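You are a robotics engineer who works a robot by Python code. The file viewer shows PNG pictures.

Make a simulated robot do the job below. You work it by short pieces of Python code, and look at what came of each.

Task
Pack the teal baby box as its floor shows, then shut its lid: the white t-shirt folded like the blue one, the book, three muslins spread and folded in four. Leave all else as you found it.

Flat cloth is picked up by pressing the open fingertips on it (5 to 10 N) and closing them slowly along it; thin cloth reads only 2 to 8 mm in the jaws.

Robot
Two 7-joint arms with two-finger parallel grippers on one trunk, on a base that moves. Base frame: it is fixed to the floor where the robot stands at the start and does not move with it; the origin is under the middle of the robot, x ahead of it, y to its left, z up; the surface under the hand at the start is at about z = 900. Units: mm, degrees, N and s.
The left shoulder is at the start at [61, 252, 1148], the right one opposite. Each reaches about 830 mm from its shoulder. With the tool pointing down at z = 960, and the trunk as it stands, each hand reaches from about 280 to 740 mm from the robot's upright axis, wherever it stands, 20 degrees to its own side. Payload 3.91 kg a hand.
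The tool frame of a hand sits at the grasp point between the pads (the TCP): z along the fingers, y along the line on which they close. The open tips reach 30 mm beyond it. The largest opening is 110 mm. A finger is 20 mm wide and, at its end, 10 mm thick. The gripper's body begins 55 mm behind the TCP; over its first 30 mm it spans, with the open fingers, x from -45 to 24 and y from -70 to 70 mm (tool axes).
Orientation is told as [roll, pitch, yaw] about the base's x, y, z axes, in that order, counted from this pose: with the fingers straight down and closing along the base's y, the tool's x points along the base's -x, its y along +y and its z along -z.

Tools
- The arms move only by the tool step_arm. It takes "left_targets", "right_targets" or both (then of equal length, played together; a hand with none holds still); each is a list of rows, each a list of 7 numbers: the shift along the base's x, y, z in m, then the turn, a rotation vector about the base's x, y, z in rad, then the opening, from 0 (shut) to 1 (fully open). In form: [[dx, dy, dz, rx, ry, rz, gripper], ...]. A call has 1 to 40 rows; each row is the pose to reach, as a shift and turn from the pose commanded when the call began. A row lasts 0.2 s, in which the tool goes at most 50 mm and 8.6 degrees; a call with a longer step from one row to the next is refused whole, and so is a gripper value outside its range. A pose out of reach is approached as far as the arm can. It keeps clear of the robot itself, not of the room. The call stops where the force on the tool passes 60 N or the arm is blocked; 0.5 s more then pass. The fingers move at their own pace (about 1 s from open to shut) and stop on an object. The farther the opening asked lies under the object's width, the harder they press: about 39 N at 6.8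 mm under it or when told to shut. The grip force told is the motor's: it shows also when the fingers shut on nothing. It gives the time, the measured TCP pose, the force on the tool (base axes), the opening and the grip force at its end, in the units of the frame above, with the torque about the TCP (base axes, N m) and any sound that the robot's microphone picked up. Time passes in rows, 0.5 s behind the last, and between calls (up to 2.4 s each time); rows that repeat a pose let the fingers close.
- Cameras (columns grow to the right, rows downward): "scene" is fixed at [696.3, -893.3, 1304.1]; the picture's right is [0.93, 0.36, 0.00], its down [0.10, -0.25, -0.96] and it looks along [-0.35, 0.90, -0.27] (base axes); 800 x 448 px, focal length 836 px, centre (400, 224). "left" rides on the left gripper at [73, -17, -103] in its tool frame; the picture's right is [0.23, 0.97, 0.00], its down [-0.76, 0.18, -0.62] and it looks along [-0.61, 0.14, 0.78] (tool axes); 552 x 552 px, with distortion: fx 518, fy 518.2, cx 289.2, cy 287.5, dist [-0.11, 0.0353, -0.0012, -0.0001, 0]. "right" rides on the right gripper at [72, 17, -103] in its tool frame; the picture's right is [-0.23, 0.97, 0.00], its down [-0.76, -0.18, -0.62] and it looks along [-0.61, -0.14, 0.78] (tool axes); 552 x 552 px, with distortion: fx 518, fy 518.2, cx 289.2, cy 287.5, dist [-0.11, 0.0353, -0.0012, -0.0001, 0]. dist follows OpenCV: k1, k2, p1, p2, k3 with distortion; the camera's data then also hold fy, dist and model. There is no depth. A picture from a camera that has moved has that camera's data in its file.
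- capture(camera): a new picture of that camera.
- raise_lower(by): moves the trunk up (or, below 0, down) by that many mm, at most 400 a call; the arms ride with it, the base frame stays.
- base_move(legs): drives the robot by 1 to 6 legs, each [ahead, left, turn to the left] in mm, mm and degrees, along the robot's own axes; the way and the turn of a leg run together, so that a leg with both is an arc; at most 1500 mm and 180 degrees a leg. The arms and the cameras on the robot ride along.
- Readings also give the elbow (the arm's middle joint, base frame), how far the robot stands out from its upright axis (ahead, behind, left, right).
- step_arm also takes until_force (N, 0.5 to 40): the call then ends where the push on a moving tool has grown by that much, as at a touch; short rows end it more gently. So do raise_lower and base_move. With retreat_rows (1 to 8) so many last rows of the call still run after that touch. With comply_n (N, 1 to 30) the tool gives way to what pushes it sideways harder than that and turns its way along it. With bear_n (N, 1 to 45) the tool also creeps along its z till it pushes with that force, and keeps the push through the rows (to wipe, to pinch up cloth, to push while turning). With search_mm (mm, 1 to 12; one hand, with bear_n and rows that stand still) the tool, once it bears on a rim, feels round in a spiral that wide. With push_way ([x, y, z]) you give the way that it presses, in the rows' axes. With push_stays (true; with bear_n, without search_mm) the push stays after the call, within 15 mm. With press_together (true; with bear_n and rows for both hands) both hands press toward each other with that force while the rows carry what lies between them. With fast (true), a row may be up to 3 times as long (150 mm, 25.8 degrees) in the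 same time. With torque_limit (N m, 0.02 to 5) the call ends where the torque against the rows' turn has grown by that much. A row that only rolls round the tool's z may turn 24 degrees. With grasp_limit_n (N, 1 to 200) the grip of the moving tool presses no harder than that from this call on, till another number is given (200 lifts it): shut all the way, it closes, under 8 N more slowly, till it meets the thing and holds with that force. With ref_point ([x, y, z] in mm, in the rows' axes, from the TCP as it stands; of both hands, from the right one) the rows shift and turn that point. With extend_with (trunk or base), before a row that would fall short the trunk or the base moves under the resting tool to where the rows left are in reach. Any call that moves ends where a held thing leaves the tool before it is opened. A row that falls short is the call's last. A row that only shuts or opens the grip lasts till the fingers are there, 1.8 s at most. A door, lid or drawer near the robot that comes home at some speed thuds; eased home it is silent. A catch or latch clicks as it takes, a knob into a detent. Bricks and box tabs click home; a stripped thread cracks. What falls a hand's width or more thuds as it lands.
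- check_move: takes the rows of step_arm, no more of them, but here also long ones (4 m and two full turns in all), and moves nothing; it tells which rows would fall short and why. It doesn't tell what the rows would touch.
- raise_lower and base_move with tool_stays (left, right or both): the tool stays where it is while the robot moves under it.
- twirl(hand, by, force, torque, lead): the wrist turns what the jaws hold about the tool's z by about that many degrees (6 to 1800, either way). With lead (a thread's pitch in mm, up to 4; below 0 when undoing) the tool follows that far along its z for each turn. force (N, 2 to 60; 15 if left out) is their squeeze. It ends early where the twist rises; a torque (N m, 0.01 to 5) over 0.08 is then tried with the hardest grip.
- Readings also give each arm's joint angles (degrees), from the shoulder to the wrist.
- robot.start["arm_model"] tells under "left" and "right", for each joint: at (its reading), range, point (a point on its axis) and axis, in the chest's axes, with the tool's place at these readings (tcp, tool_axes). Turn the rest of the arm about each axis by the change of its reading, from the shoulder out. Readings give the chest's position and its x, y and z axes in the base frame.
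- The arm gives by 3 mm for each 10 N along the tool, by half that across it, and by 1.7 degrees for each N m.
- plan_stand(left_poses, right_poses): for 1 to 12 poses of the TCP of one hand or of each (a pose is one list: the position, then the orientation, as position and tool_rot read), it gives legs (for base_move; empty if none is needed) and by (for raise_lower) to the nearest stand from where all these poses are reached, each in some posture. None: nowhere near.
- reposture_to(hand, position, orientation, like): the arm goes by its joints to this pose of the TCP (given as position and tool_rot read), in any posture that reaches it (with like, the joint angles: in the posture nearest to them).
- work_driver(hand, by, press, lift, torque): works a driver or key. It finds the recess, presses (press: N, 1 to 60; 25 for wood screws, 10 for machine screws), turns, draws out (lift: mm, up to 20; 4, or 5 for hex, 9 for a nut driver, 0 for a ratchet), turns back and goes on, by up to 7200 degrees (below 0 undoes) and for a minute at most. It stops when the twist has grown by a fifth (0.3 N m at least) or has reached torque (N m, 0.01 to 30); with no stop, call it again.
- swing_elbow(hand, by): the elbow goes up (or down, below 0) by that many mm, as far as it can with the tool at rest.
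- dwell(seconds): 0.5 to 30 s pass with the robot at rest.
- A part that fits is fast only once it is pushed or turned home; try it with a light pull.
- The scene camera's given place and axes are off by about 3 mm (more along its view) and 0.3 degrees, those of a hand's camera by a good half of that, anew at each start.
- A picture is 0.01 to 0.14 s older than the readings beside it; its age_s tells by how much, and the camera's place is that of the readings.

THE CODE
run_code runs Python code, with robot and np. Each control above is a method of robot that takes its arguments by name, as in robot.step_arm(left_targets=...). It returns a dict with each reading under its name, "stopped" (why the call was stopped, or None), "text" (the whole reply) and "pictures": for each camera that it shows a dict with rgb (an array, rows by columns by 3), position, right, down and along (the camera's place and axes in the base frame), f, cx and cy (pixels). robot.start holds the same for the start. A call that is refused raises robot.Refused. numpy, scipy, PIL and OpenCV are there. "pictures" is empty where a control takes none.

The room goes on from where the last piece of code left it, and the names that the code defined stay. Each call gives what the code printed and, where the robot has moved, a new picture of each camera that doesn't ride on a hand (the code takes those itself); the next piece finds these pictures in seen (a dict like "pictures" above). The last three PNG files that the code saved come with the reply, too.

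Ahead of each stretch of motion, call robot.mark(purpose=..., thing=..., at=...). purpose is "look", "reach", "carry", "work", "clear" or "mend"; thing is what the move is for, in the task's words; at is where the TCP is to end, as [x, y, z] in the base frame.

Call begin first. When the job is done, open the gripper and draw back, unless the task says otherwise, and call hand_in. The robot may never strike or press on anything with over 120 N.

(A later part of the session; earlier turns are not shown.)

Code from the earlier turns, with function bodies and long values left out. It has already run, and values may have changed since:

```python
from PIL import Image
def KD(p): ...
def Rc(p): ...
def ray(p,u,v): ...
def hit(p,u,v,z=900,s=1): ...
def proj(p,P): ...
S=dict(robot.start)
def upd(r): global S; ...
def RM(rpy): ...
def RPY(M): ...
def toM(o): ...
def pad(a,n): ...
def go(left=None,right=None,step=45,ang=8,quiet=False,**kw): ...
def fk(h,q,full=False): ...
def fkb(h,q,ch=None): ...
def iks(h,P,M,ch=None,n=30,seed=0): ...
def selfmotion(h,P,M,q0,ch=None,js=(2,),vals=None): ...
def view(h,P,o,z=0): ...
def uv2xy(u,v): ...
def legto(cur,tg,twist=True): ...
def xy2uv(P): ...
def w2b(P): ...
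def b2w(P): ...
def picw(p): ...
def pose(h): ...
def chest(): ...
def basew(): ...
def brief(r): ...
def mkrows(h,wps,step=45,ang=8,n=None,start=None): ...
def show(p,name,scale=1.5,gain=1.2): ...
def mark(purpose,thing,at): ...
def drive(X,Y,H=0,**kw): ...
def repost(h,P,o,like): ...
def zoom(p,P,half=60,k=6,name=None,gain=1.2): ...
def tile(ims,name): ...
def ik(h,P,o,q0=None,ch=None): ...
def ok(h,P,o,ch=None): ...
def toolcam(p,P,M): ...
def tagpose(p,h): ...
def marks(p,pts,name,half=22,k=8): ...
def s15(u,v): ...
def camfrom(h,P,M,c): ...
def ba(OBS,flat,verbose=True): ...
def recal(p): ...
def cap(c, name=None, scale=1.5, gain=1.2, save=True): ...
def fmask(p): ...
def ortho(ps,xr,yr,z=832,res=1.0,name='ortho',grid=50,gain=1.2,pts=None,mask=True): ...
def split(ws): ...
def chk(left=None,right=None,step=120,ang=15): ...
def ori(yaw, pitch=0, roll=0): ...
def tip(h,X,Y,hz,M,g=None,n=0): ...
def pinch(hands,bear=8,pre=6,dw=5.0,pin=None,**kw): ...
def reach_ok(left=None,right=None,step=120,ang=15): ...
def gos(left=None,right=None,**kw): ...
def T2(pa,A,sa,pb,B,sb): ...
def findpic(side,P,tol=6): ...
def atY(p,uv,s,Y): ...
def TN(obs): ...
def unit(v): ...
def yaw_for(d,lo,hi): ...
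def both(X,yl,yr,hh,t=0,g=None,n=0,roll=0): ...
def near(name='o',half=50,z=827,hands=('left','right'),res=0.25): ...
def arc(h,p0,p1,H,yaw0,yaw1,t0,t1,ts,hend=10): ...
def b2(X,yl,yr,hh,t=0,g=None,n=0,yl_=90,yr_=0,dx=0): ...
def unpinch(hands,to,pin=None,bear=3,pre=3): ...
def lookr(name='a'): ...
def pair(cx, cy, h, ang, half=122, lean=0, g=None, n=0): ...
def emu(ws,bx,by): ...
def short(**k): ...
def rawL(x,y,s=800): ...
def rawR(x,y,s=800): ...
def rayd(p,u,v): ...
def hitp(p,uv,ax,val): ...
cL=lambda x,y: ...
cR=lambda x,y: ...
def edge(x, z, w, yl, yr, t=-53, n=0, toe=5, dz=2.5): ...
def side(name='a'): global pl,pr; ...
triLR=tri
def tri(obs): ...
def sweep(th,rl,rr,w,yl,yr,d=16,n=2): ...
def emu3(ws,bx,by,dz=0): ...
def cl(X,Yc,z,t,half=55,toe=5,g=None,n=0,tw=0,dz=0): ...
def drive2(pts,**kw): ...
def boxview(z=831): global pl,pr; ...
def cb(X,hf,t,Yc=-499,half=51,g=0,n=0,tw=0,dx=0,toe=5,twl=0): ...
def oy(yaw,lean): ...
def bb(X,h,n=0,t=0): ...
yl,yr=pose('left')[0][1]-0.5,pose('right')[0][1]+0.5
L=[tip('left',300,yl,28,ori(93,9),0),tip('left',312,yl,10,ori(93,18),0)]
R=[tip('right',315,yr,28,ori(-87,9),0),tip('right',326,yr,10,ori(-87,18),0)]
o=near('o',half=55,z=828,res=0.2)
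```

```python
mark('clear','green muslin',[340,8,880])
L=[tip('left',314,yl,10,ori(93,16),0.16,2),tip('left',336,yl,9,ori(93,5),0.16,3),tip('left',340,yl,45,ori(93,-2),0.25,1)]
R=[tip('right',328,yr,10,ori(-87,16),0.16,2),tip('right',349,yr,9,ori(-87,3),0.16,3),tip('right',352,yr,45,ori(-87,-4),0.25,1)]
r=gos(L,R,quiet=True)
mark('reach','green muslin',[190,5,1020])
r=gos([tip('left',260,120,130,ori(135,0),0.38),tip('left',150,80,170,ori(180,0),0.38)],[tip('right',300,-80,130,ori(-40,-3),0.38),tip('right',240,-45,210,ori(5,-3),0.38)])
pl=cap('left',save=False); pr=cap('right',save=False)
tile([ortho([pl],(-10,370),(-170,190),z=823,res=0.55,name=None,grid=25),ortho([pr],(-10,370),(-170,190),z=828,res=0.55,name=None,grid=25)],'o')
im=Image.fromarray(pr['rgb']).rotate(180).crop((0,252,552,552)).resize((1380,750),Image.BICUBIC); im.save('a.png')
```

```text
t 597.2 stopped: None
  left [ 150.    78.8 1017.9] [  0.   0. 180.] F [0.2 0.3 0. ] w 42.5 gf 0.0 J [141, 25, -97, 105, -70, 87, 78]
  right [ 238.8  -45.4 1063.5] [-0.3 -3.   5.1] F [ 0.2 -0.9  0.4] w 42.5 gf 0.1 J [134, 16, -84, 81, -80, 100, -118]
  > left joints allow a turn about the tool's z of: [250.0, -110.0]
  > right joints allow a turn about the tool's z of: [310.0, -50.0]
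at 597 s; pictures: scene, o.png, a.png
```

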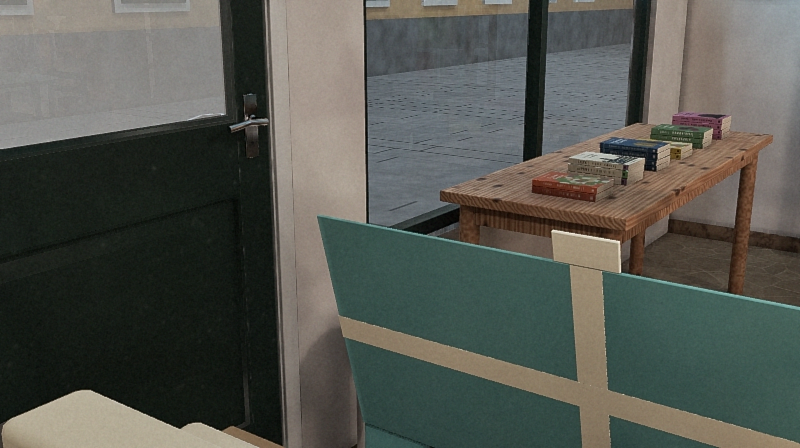

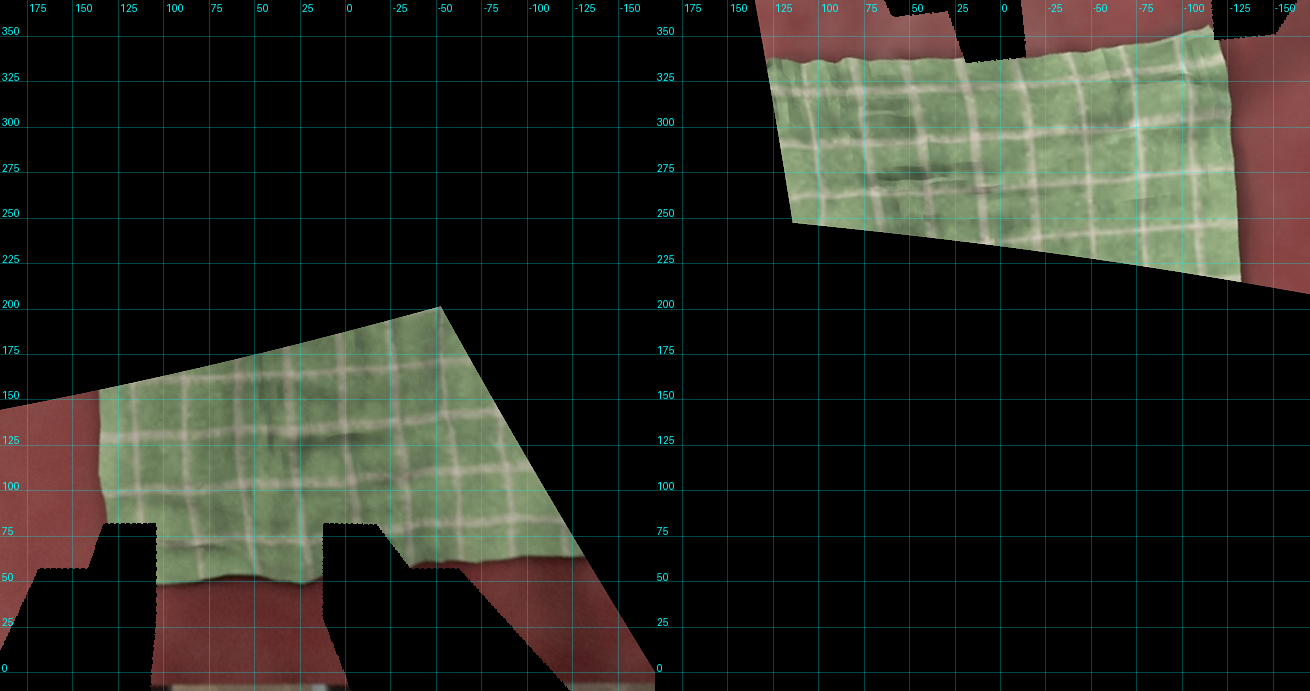

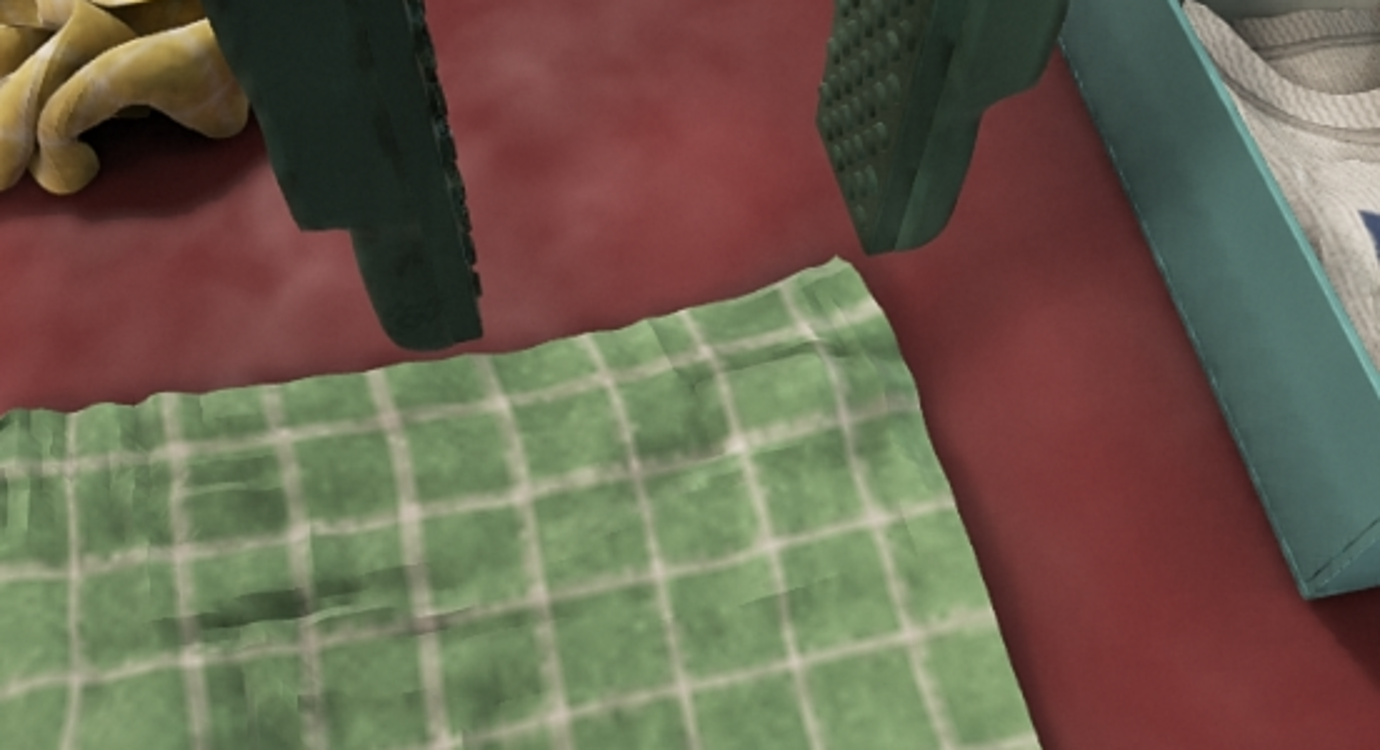

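```python
mark('reach','green muslin',[196,8,870])
r=gos([tip('left',85,10,80,ori(185,0),0.38),tip('left',69,-5,22,ori(185,0),0.38)],[tip('right',305,5,90,ori(5,-3),0.38),tip('right',323,19,22,ori(5,-2),0.38)])
o=near('o',half=50,z=825,res=0.2)
```

```text
t 598.8 stopped: None
  left [ 68.5  -4.8 870. ] [  -0.2    0.3 -175.1] F [0.5 0.3 0.2] w 42.5 gf 0.0 J [130, 10, -107, 113, -86, 71, 106]
  right [321.8  19.3 876. ] [-0.1 -1.9  4.9] F [ 0.2 -1.1  0.4] w 42.5 gf 0.0 J [117, -3, -92, 47, -91, 85, -134]
  > left joints allow a turn about the tool's z of: [270.0, -80.0]
  > right joints allow a turn about the tool's z of: [300.0, -30.0]
at 599 s; pictures: scene, o.png
```

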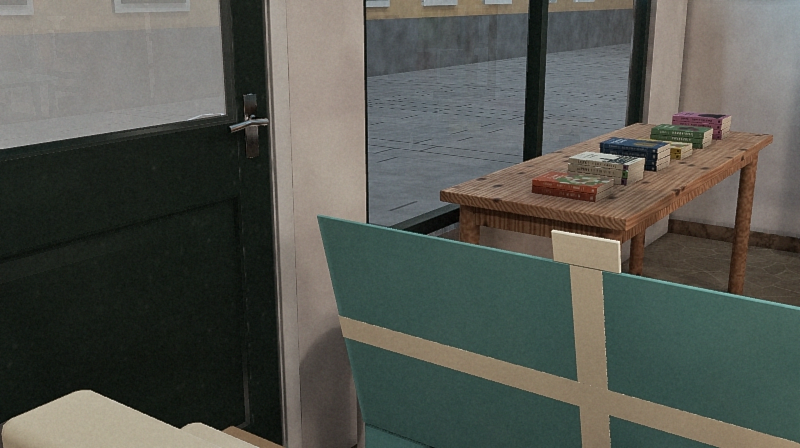

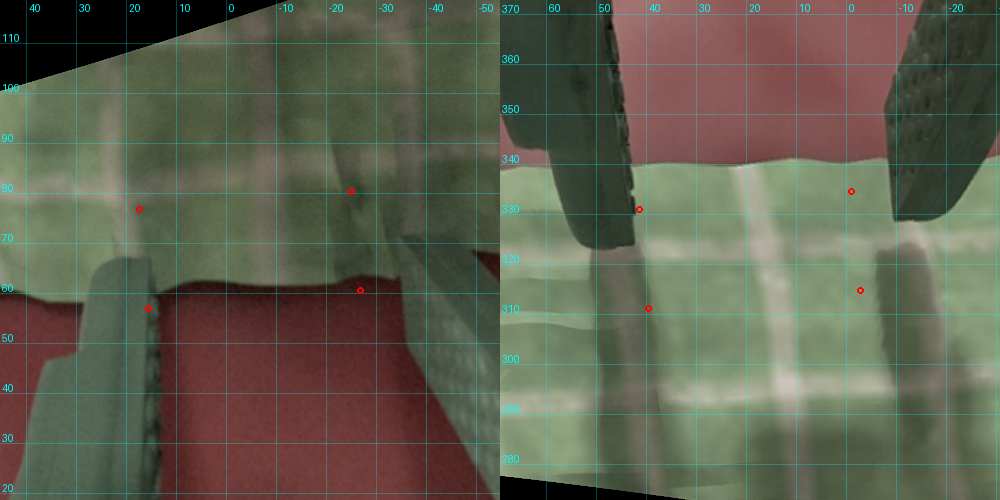

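```python
r=go([tip('left',73,-6.5,6,ori(184,0),0.38)],[tip('right',324,18,7,ori(6,-1),0.38)],quiet=True)
mark('work','green muslin',[198,6,850])
r=pinch(['left','right'],bear=7,pre=6,dw=4,grasp_limit_n=28)
o=near('o',half=50,z=826,res=0.2)
```

```text
t 603.7 stopped: None
  left [ 73.3  -6.7 848.1] [   0.2   -0.3 -175.7] F [0.9 0.9 7. ] w 2.2 gf 23.9 J [128, 9, -108, 111, -88, 70, 104]
  right [323.5  18.4 853.8] [-0.  -1.5  6. ] F [ 0.7 -1.5  8. ] w 1.9 gf 23.8 J [115, -4, -93, 44, -91, 83, -136]
  > left_mean force: [0.81, -0.74, 6.11]
  > right_mean force: [-0.59, -0.2, 6.0]
  > left joints allow a turn about the tool's z of: [270.0, -70.0]
  > right joints allow a turn about the tool's z of: [310.0, -30.0]
at 604 s; pictures: scene, o.png
```

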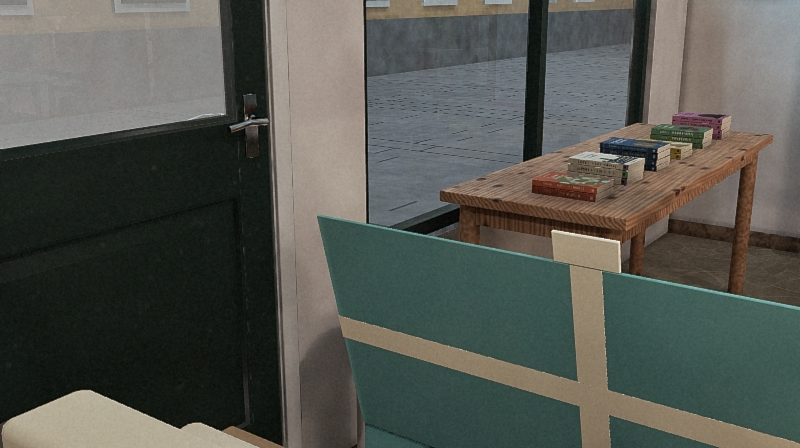

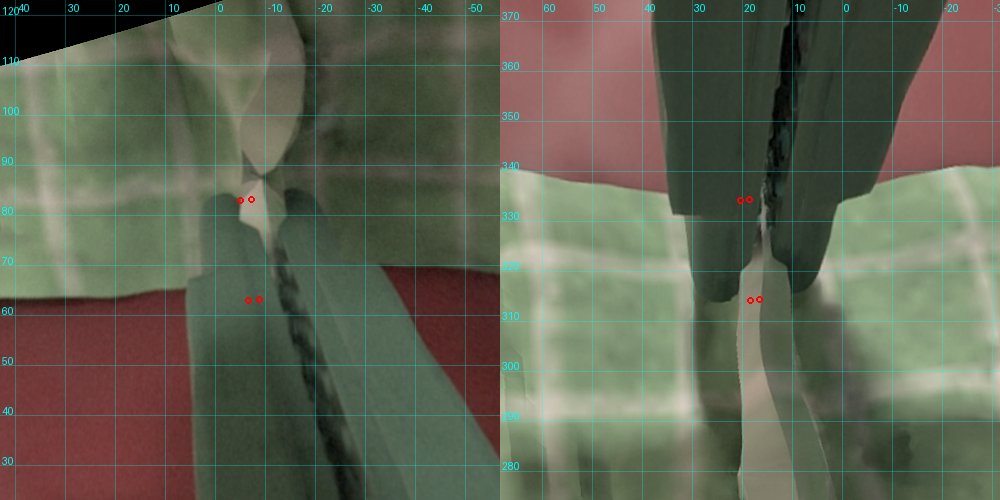

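```python
mark('work','green muslin',[109,20,865])
half=125.5
r=gos(**split([pair(198.5,6,60,95.5,half,g=0),pair(190,10,150,94,half,g=0)]),step=25)
cx=half-17
ws=[pair(cx+30,100,156,91,half,lean=-13,g=0),pair(cx,163,150,90,half,lean=-23,g=0)]+[pair(cx,Y,h,90,half,lean=l,g=0) for Y,h,l in [(160,130,-25),(135,110,-27),(105,87,-31),(75,61,-34),(45,33,-35),(20,12,-35)]]
rel=[pair(cx,20,13,90,half,lean=-35,g=0.13,n=2),pair(cx,9,19,90,half,lean=-35,g=0.16,n=2),pair(cx,-3,36,90,half,lean=-30,g=0.22,n=1)]
for bx in (-303,-320,-340): print(bx,short(**split(emu(ws+rel,bx,5))))
```

```text
t 605.6 stopped: None
  left [ 64.1   1.5 996.1] [ 0.000e+00  1.000e-01 -1.761e+02] F [0.6 0.1 0.3] w 1.9 gf 24.1 J [140, 13, -95, 113, -71, 82, 101]
  right [ 315.1   18.8 1000.2] [-0.2  0.2  4.2] F [ 0.5 -1.2  0.4] w 1.9 gf 23.9 J [127, -4, -87, 43, -85, 97, -135]
  > left joints allow a turn about the tool's z of: [270.0, -90.0]
  > right joints allow a turn about the tool's z of: [310.0, -30.0]
-303 OK
-320 OK
-340 OK
at 607 s; pictures: scene
```

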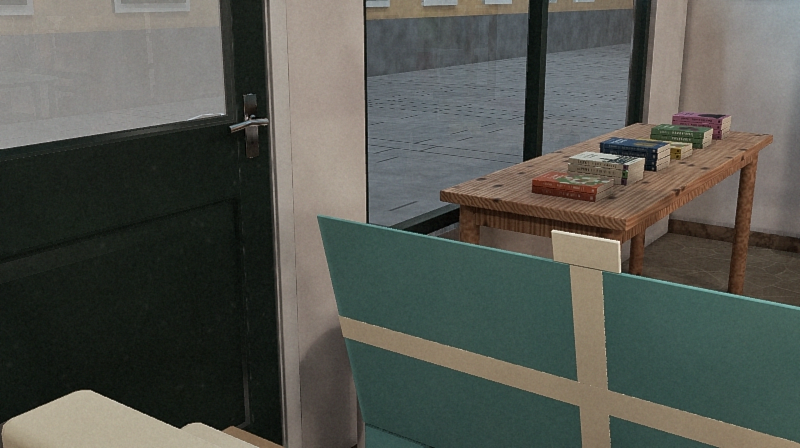

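```python
r=gos(**split(ws),step=24)
o=near('o',half=80,z=827,res=0.3)
```

```text
t 611.1 stopped: None
  left [-17.4   2.6 854.5] [-3.480e+01 -1.000e-01  1.799e+02] F [0.5 0.3 0.2] w 2.2 gf 23.2 J [128, -12, -111, 106, -72, 96, 114]
  right [233.8   2.2 860.8] [34.8  0.  -0.2] F [-0.  -1.1  0.9] w 1.9 gf 24.3 J [102, 26, -80, 90, -88, 61, -121]
  > left joints allow a turn about the tool's z of: [290.0, 0.0]
  > right joints allow a turn about the tool's z of: [290.0, -50.0]
at 611 s; pictures: scene, o.png
```

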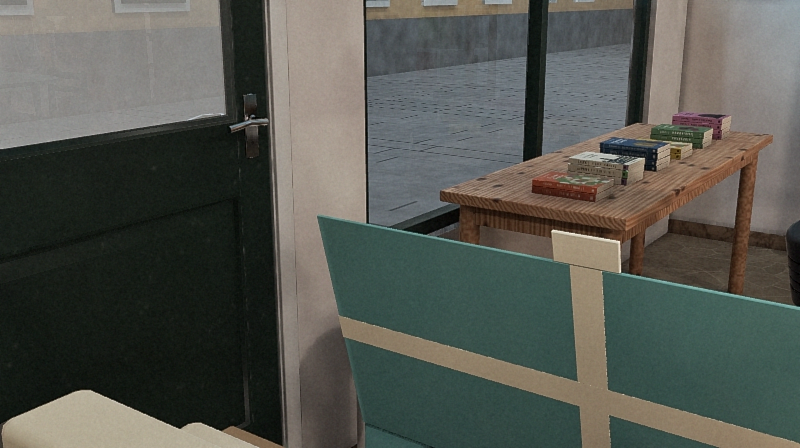

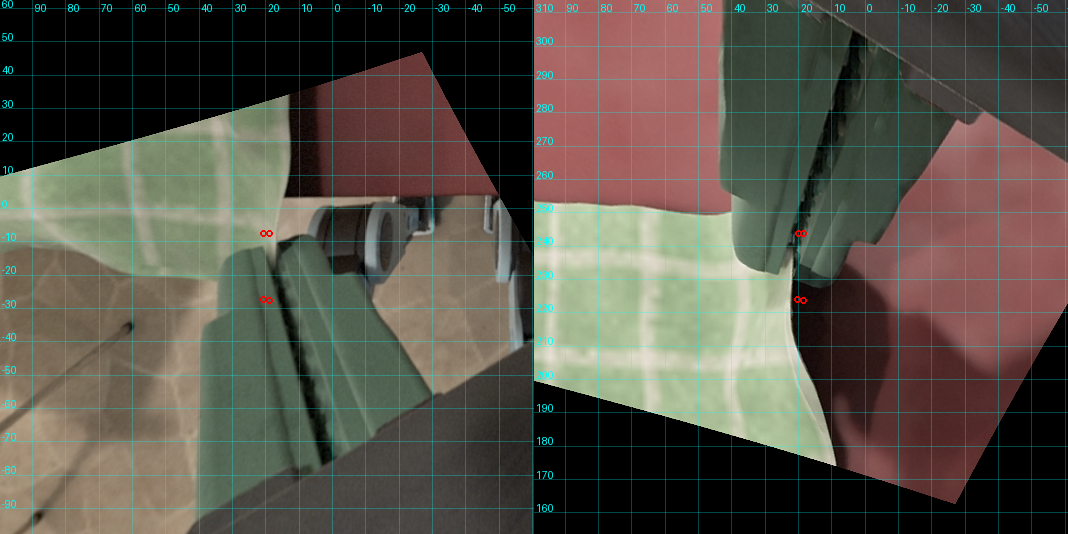

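```python
cx=half-21
rel=[pair(cx,19,12,90,half,lean=-35,g=0,n=1),pair(cx,19,13,90,half,lean=-35,g=0.13,n=2),pair(cx,8,19,90,half,lean=-35,g=0.16,n=2),pair(cx,-3,36,90,half,lean=-30,g=0.22,n=1)]
mark('clear','green muslin',[cx,0,890])
r=gos(**split(rel),quiet=True)
mark('reach','green muslin',[60,85,1040])
L=[tip('left',-12,50,110,ori(180,0,10),0.3),tip('left',40,130,190,ori(185,0,0),0.3)]
R=[tip('right',215,10,110,ori(0,0,10),0.3),tip('right',130,20,200,ori(5,0),0.3)]
r=gos(L,R)
pl=cap('left',save=False); pr=cap('right',save=False)
tile([ortho([pl],(-60,280),(-50,220),z=823,res=0.5,name=None,grid=25),ortho([pr],(-60,280),(-50,220),z=829,res=0.5,name=None,grid=25)],'o')
```

```text
t 614.6 stopped: None
  left [  40.   130.3 1038.5] [ 2.000e-01  1.000e-01 -1.749e+02] F [0.3 0.3 0. ] w 32.9 gf 0.1 J [136, 37, -81, 129, -68, 95, 99]
  right [ 129.2   19.5 1053.3] [ 0.3 -0.1  4.9] F [ 0.2 -1.2  0.4] w 32.9 gf 0.0 J [132, 11, -80, 96, -75, 99, -96]
  > left joints allow a turn about the tool's z of: [270.0, -80.0]
  > right joints allow a turn about the tool's z of: [290.0, -70.0]
at 615 s; pictures: scene, o.png
```

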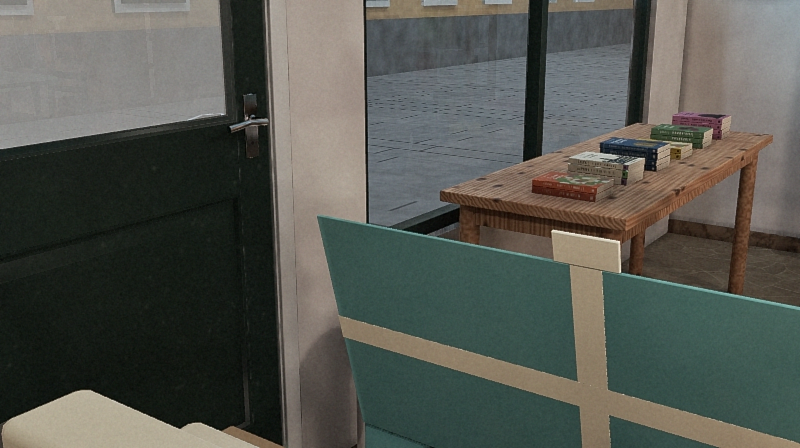

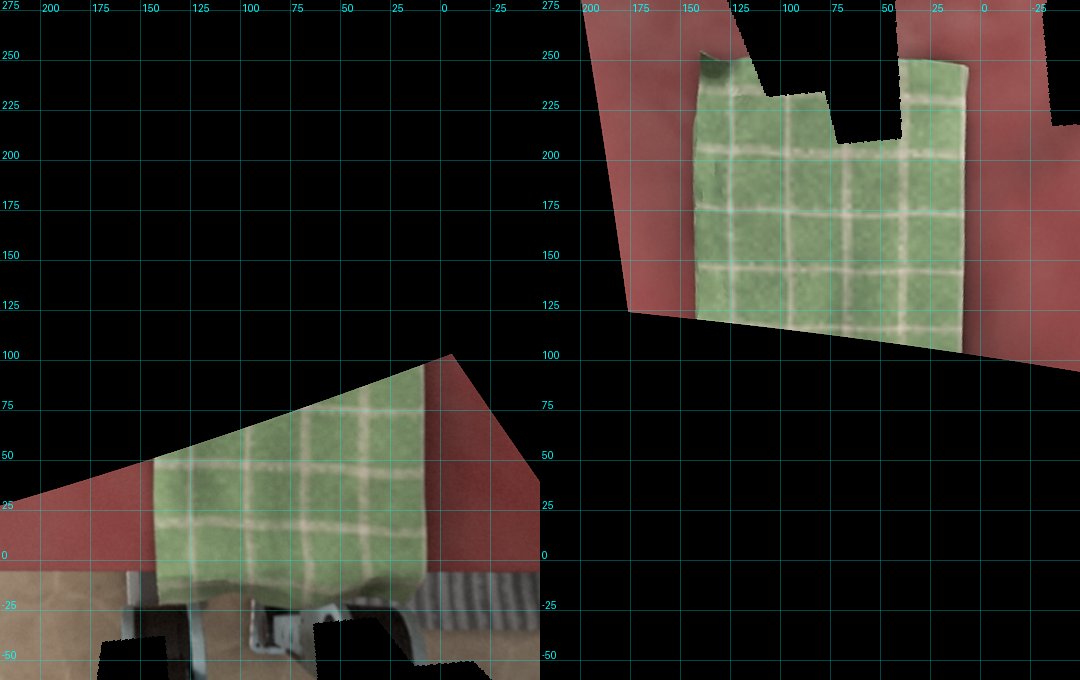

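```python
mark('reach','green muslin',[-75,76,840])
drive(-600,76)
def face(t): return [(tip('left',-150,175,120,ori(215,-35),0.3),tip('right',-130,-15,120,ori(35,-35),0.3)),cl(-75,76,25,t+3,half=66,g=0.45),cl(-50,76,0,t,half=56,g=0.55)]
for t in (-53,-56):
    print(t,short(**split(face(t)+[edge(6,-46,68,122,19,t=t),edge(-10,0,0,122,19,t=t)])))
print(S['chest position'])
```

```text
base [-602.    74.8    0. ] [480.0, 300.0, 500.0, 340.0] None
-53 left: row 8, 9, 10, 11 (row 8: joint 5, 7 at its end; short by 5.0 mm and 2.0 degrees
-56 left: row 8, 9, 10, 11 (row 8: joint 5, 7 at its end; short by 13.0 mm and 6.0 degrees
[1409.0, 590.3, 1112.9]
at 617 s; pictures: scene
```

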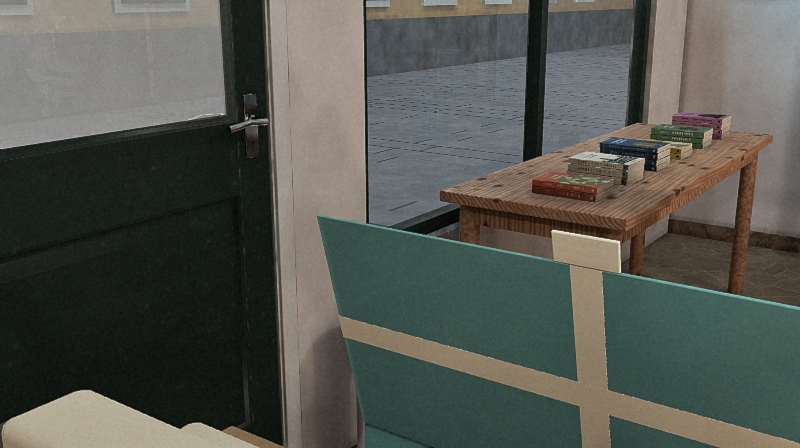

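```python
r=upd(robot.raise_lower(by=-70)); print(S['chest position'])
ws=[(tip('left',-150,165,90,ori(215,-35),0.3),tip('right',-120,-10,90,ori(35,-35),0.3)),cl(-75,76,20,-50,half=66,g=0.3),cl(-50,76,0,-53,half=56,g=0.3)]
print(short(**split(ws+[edge(6,-46,68,122,19),edge(-10,0,0,122,19)])))
r=gos(**split(ws))
side(); pl0,pr0=pl,pr
```

```text
[1406.0, 579.0, 1046.8]
OK
t 621.9 stopped: None
  left [-72.7 135.  835.2] [ 53.1  -3.  -94.4] F [-0.   0.5  0.2] w 32.9 gf 0.1 J [97, 28, -79, 124, -163, 92, 172]
  right [-73.5  17.8 841.2] [-53.1  -3.   94.4] F [-0.1 -1.6  0.2] w 32.9 gf 0.0 J [135, 22, -117, 123, -148, 77, -154]
  > left joints allow a turn about the tool's z of: [360.0, 0.0]
  > right joints allow a turn about the tool's z of: [360.0, -50.0]
at 622 s; pictures: scene, a.png
```

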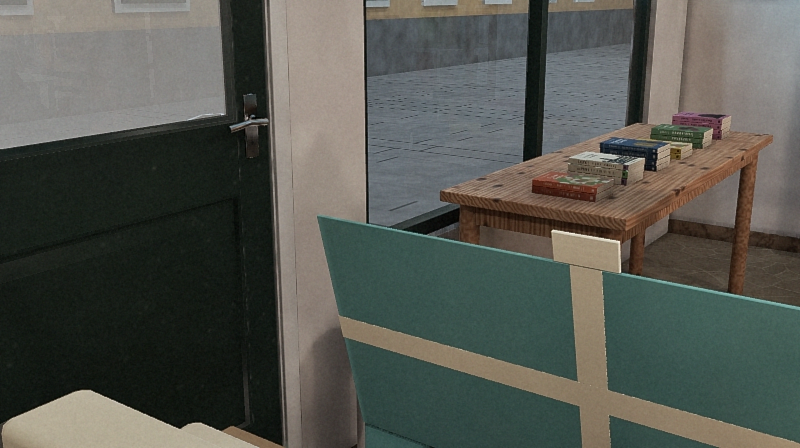

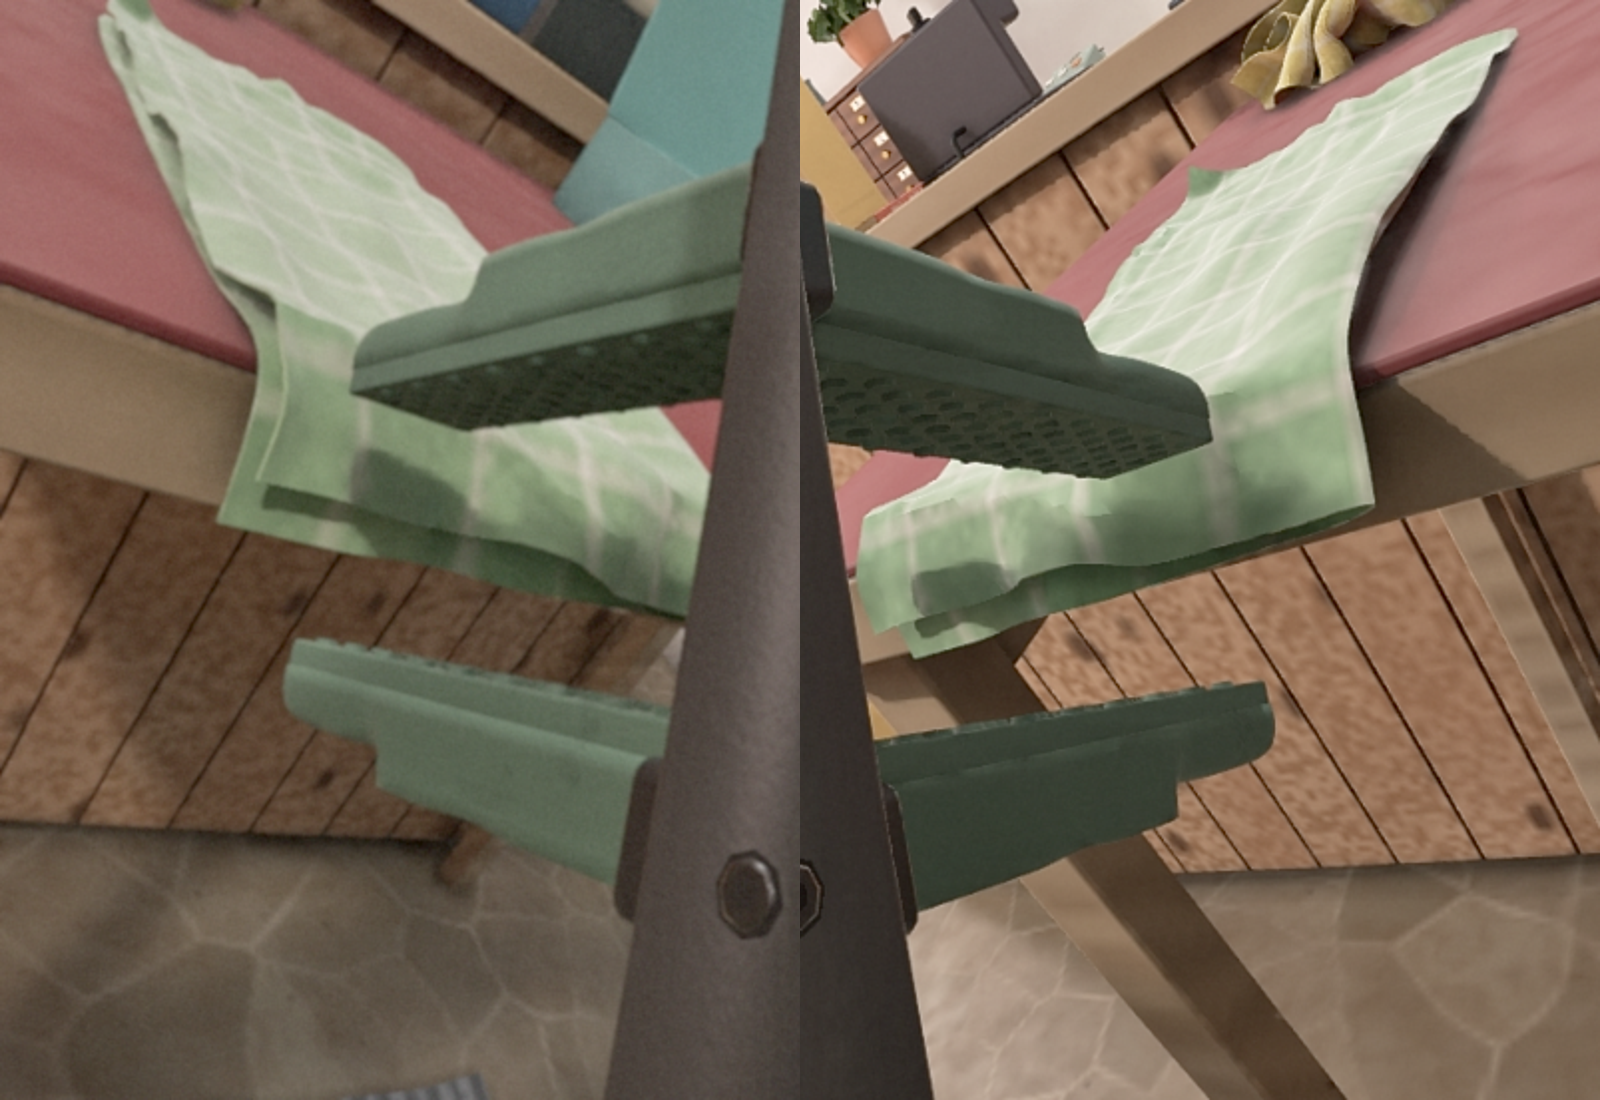

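```python
print('low',triLR(rawL(218,522,1100),rawR(417,658,1100)),'top',triLR(rawL(258,481,1100),rawR(373,632,1100)),'tube',hitp(pr,rawR(875,508,1100),1,7))
print('mat top',hitp(pl,rawL(2,262,1100),0,-4),hitp(pr,rawR(1098,275,1100),0,-4))
YL,YR=124,19
mark('reach','green muslin',[0,70,830])
ws=[edge(-48,-38,68,YL+2,YR-2,n=3),edge(-20,-45,68,YL,YR,n=2),edge(2,-45,68,YL,YR,n=3,dz=4.4)]
r=gos(**split(ws),step=12)
side()
```

```text
low (array([-15.5, 134. , 792.9]), np.float64(0.4)) top (array([-20.6, 134.5, 805.9]), np.float64(0.2)) tube [-17.    7.  807.6]
mat top [ -4.  178.8 819.9] [ -4.  -34.9 827.1]
t 624.0 stopped: None
  left [ -1.7 126.8 818.9] [ 53.   -2.9 -94.1] F [-0.   0.5  0.1] w 68.5 gf 0.0 J [99, 25, -79, 108, -162, 81, 169]
  right [ -1.8  15.9 828.8] [-53.1  -3.1  94. ] F [ 0.2 -1.7  0.1] w 67.7 gf 0.1 J [136, 19, -121, 109, -147, 64, -157]
  > left joints allow a turn about the tool's z of: [360.0, 0.0]
  > right joints allow a turn about the tool's z of: [360.0, -40.0]
at 624 s; pictures: scene, a.png
```

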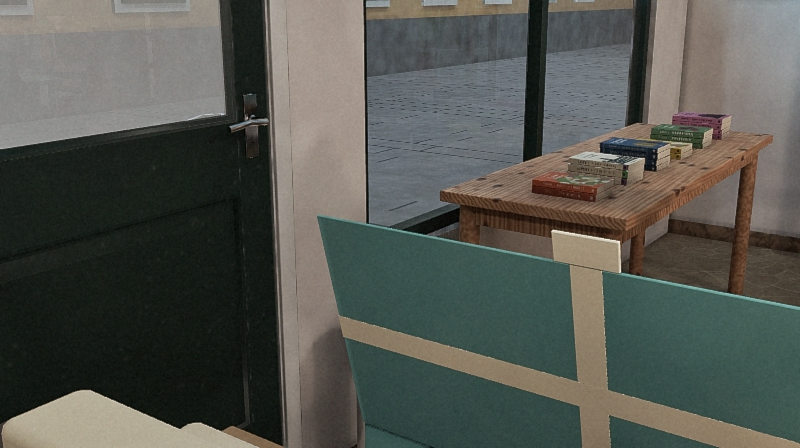

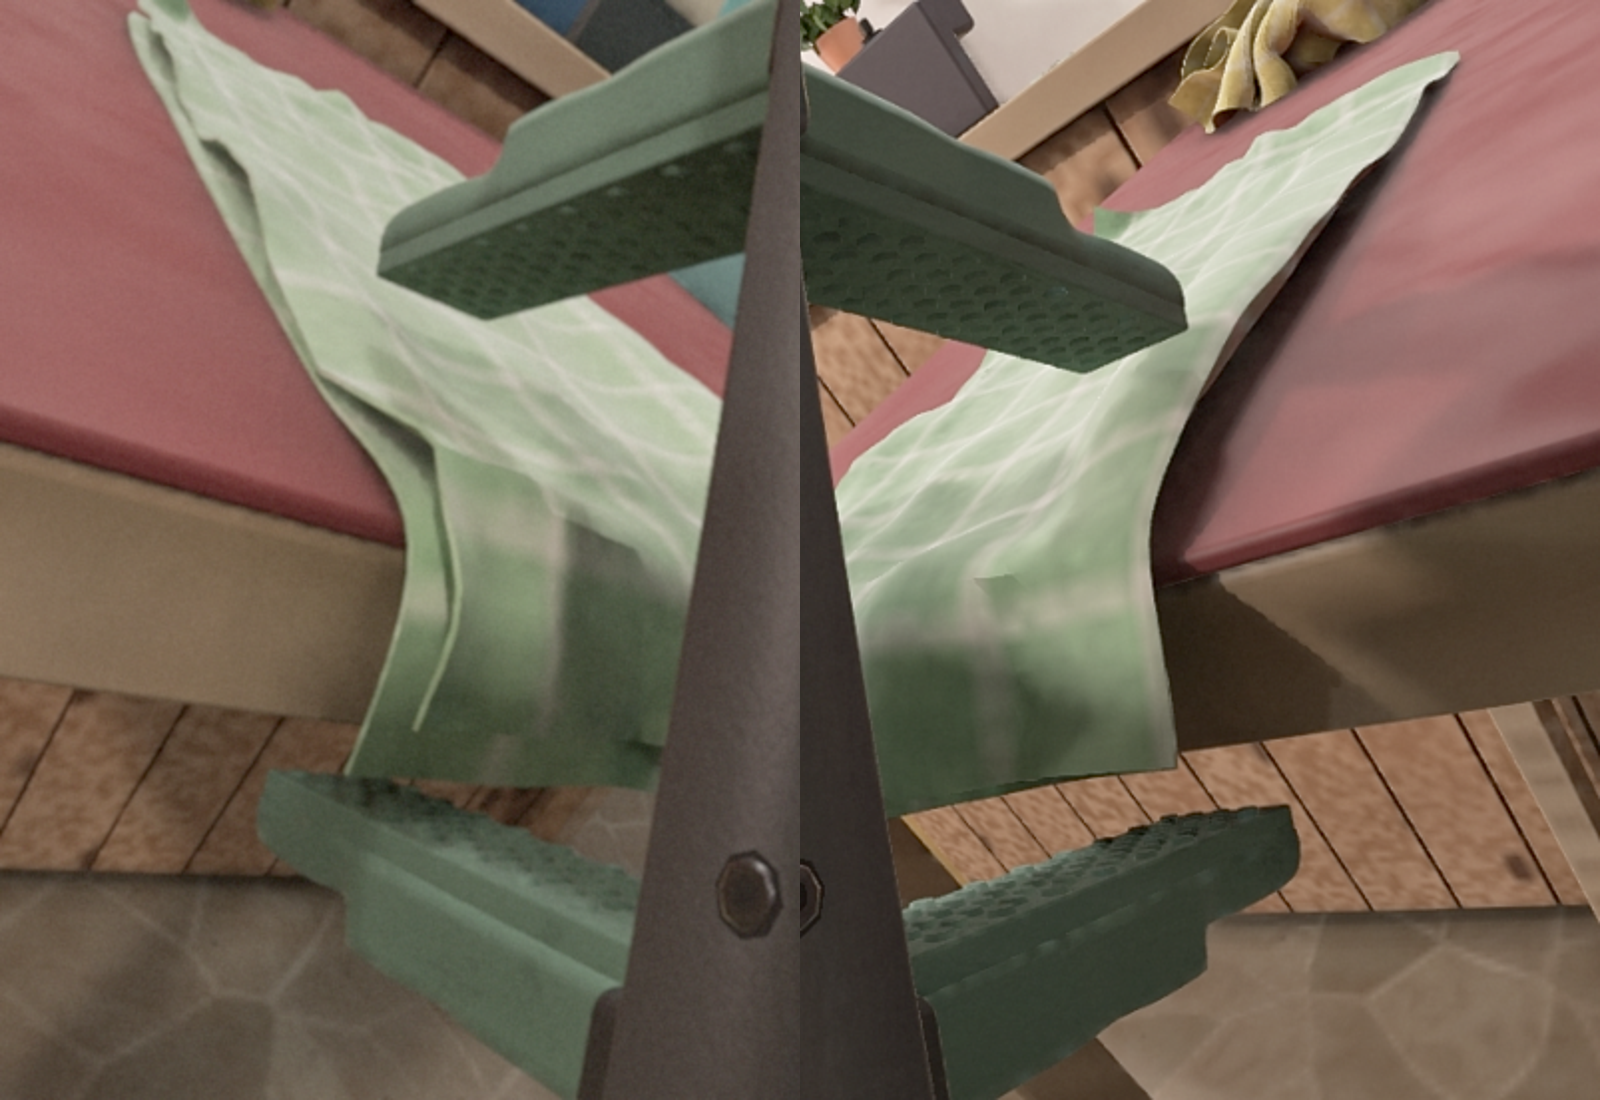

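```python
print('low',T2(pl0,rawL(218,522,1100),1,pl,rawL(345,773,1100),1),'top',T2(pl0,rawL(258,481,1100),1,pl,rawL(416,730,1100),1))
print('tube',T2(pr0,rawR(875,508,1100),1,pr,rawR(678,767,1100),1))
print('slab bottom',hitp(pl,rawL(2,675,1100),0,-4),hitp(pr,rawR(1098,690,1100),0,-4),'mat top',hitp(pl,rawL(2,405,1100),0,-4),hitp(pr,rawR(1098,425,1100),0,-4))
```

```text
low (array([-10.7, 131.7, 789.5]), [0.7, 0.7]) top (array([-15.9, 132.1, 802.8]), [0.6, 0.6])
tube (array([-14.5,   8.4, 806.4]), [0.3, 0.3])
slab bottom [ -4.  172.3 792. ] [ -4.  -35.8 800. ] mat top [ -4.  182.8 821.5] [ -4.  -45.7 828.8]
at 624 s; pictures: none, as the robot has not moved
```

```python
def sweep(th,rl,rr,w,yl,yr,dl=22,dr=14,n=2):
    out=[]
    for k,(r_,d) in enumerate(((rl,dl),(rr,dr))):
        a=np.radians(th); x=-r_*np.sin(a)+0.8*d-0.5; z=-r_*np.cos(a)-0.6*d-3.3
        out.append(edge(x,z,w,yl,yr,n=n,dz=4.4)[k])
    return tuple(out)
YL,YR=126,16
mark('work','green muslin',[-30,70,850])
ws=[(edge(11,-51,72,YL,YR,n=2,dz=4.4)[0],edge(4,-43,68,YL,YR,n=2,dz=4.4)[1])]+[sweep(th,a,b,w,YL,YR,n=n) for th,a,b,w,n in zip((12,25,40,55,70,85,100,115),(31,30.5,30,30,30,30,30,30),(27.5,24.5,23.5,23.5,23.5,23.5,23.5,23.5),(72,70,66,58,50,42,34,28),(2,2,1,1,1,1,1,1))]
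r=gos(**split(ws),step=12)
side()
```

```text
t 626.7 stopped: None
  left [-26.1 128.5 844. ] [ 53.4  -3.3 -93.7] F [-0.   0.5 -0.1] w 28.1 gf 0.0 J [99, 26, -78, 114, -161, 87, 170]
  right [-26.   13.3 857.2] [-53.2  -3.2  93.7] F [ 0.2 -1.6  0.2] w 28.1 gf 0.1 J [140, 21, -119, 115, -144, 68, -156]
  > left joints allow a turn about the tool's z of: [360.0, 0.0]
  > right joints allow a turn about the tool's z of: [360.0, -40.0]
at 627 s; pictures: scene, a.png
```

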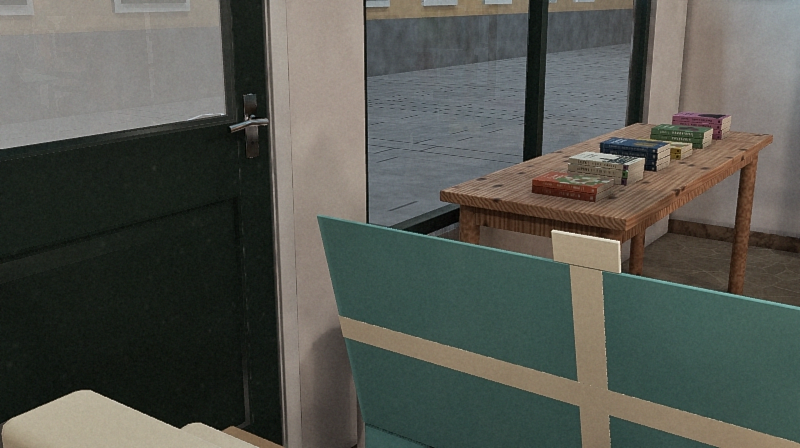

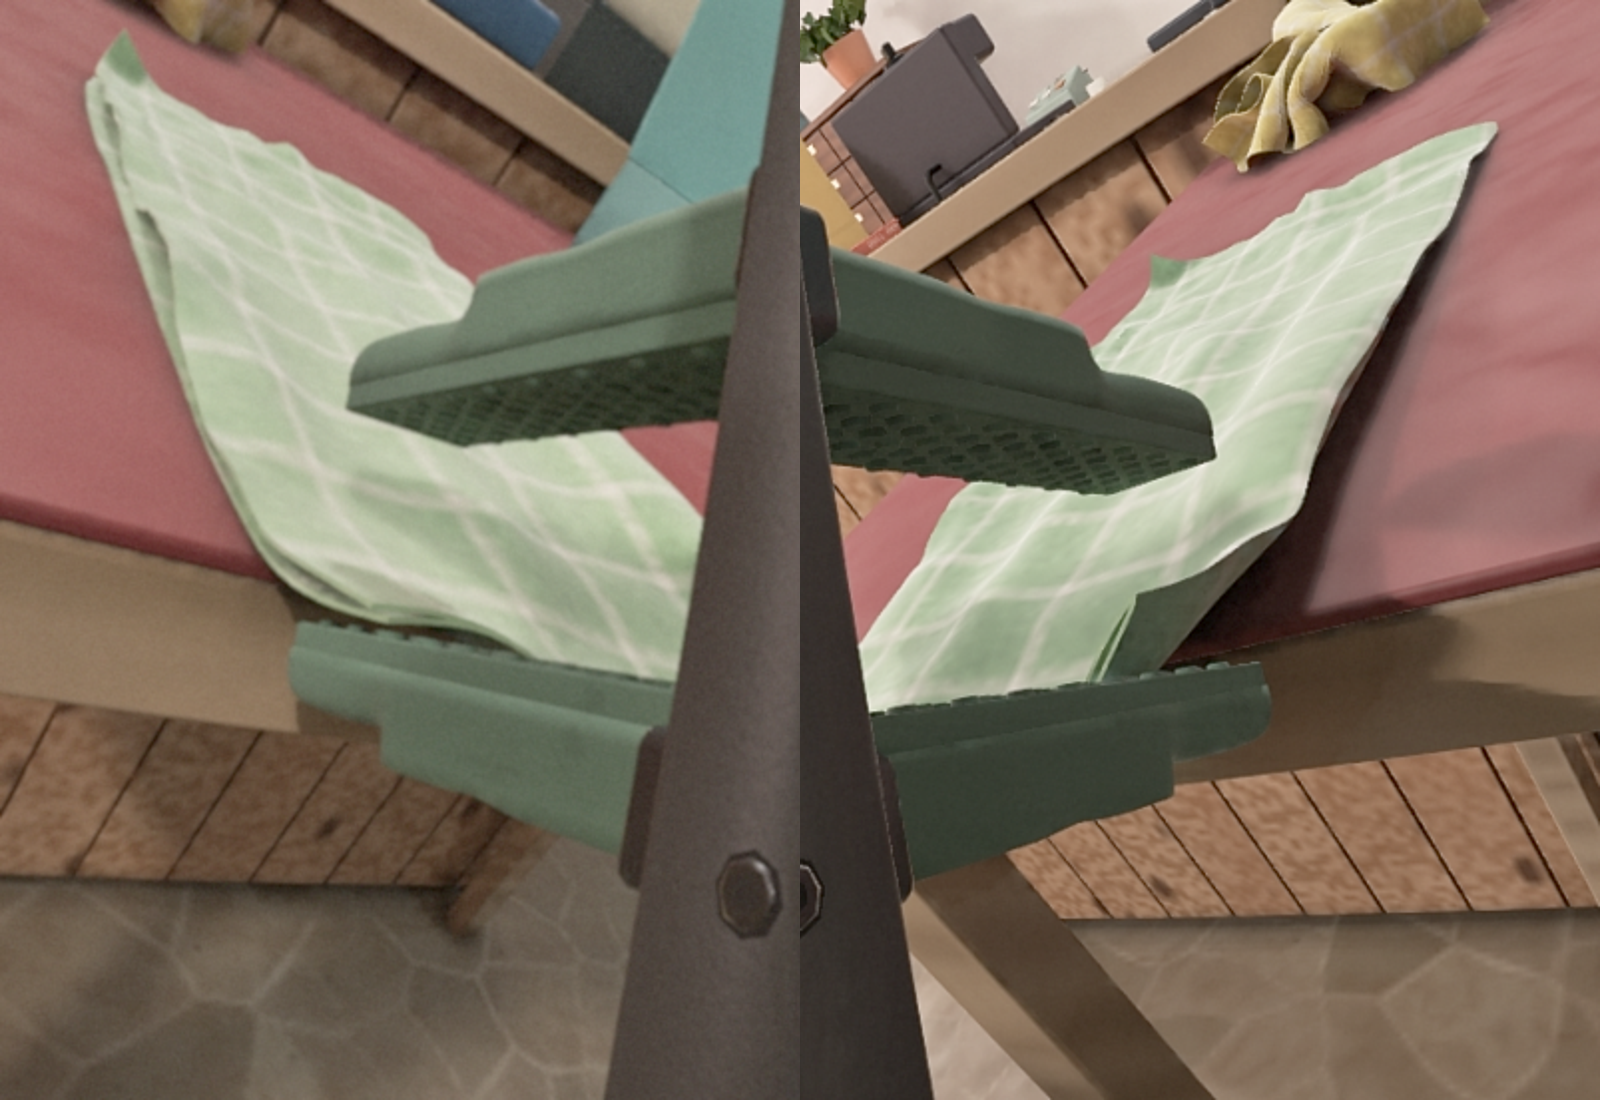

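```python
pr1=pr
mark('work','green muslin',[-26,24,855])
ws=[edge(-11,-7,30,YL,YR+3,n=2,dz=4.4)[1],edge(-11,-7,30,YL,YR+9,n=2,dz=4.4)[1],edge(-10,0,28,YL,YR+7,n=2,dz=4.4)[1]]
r=gos(None,ws)
side()
```

```text
t 628.3 stopped: None
  left [-25.9 128.3 843.7] [ 53.4  -3.3 -93.7] F [0.  0.7 0. ] w 28.1 gf 0.1 J [99, 26, -78, 114, -161, 87, 170]
  right [-25.5  20.2 858.4] [-53.   -2.5  94.2] F [ 0.3 -1.7  0. ] w 28.1 gf 0.0 J [140, 20, -119, 115, -143, 68, -157]
  > right joints allow a turn about the tool's z of: [160.0, -40.0]
at 628 s; pictures: scene, a.png
```

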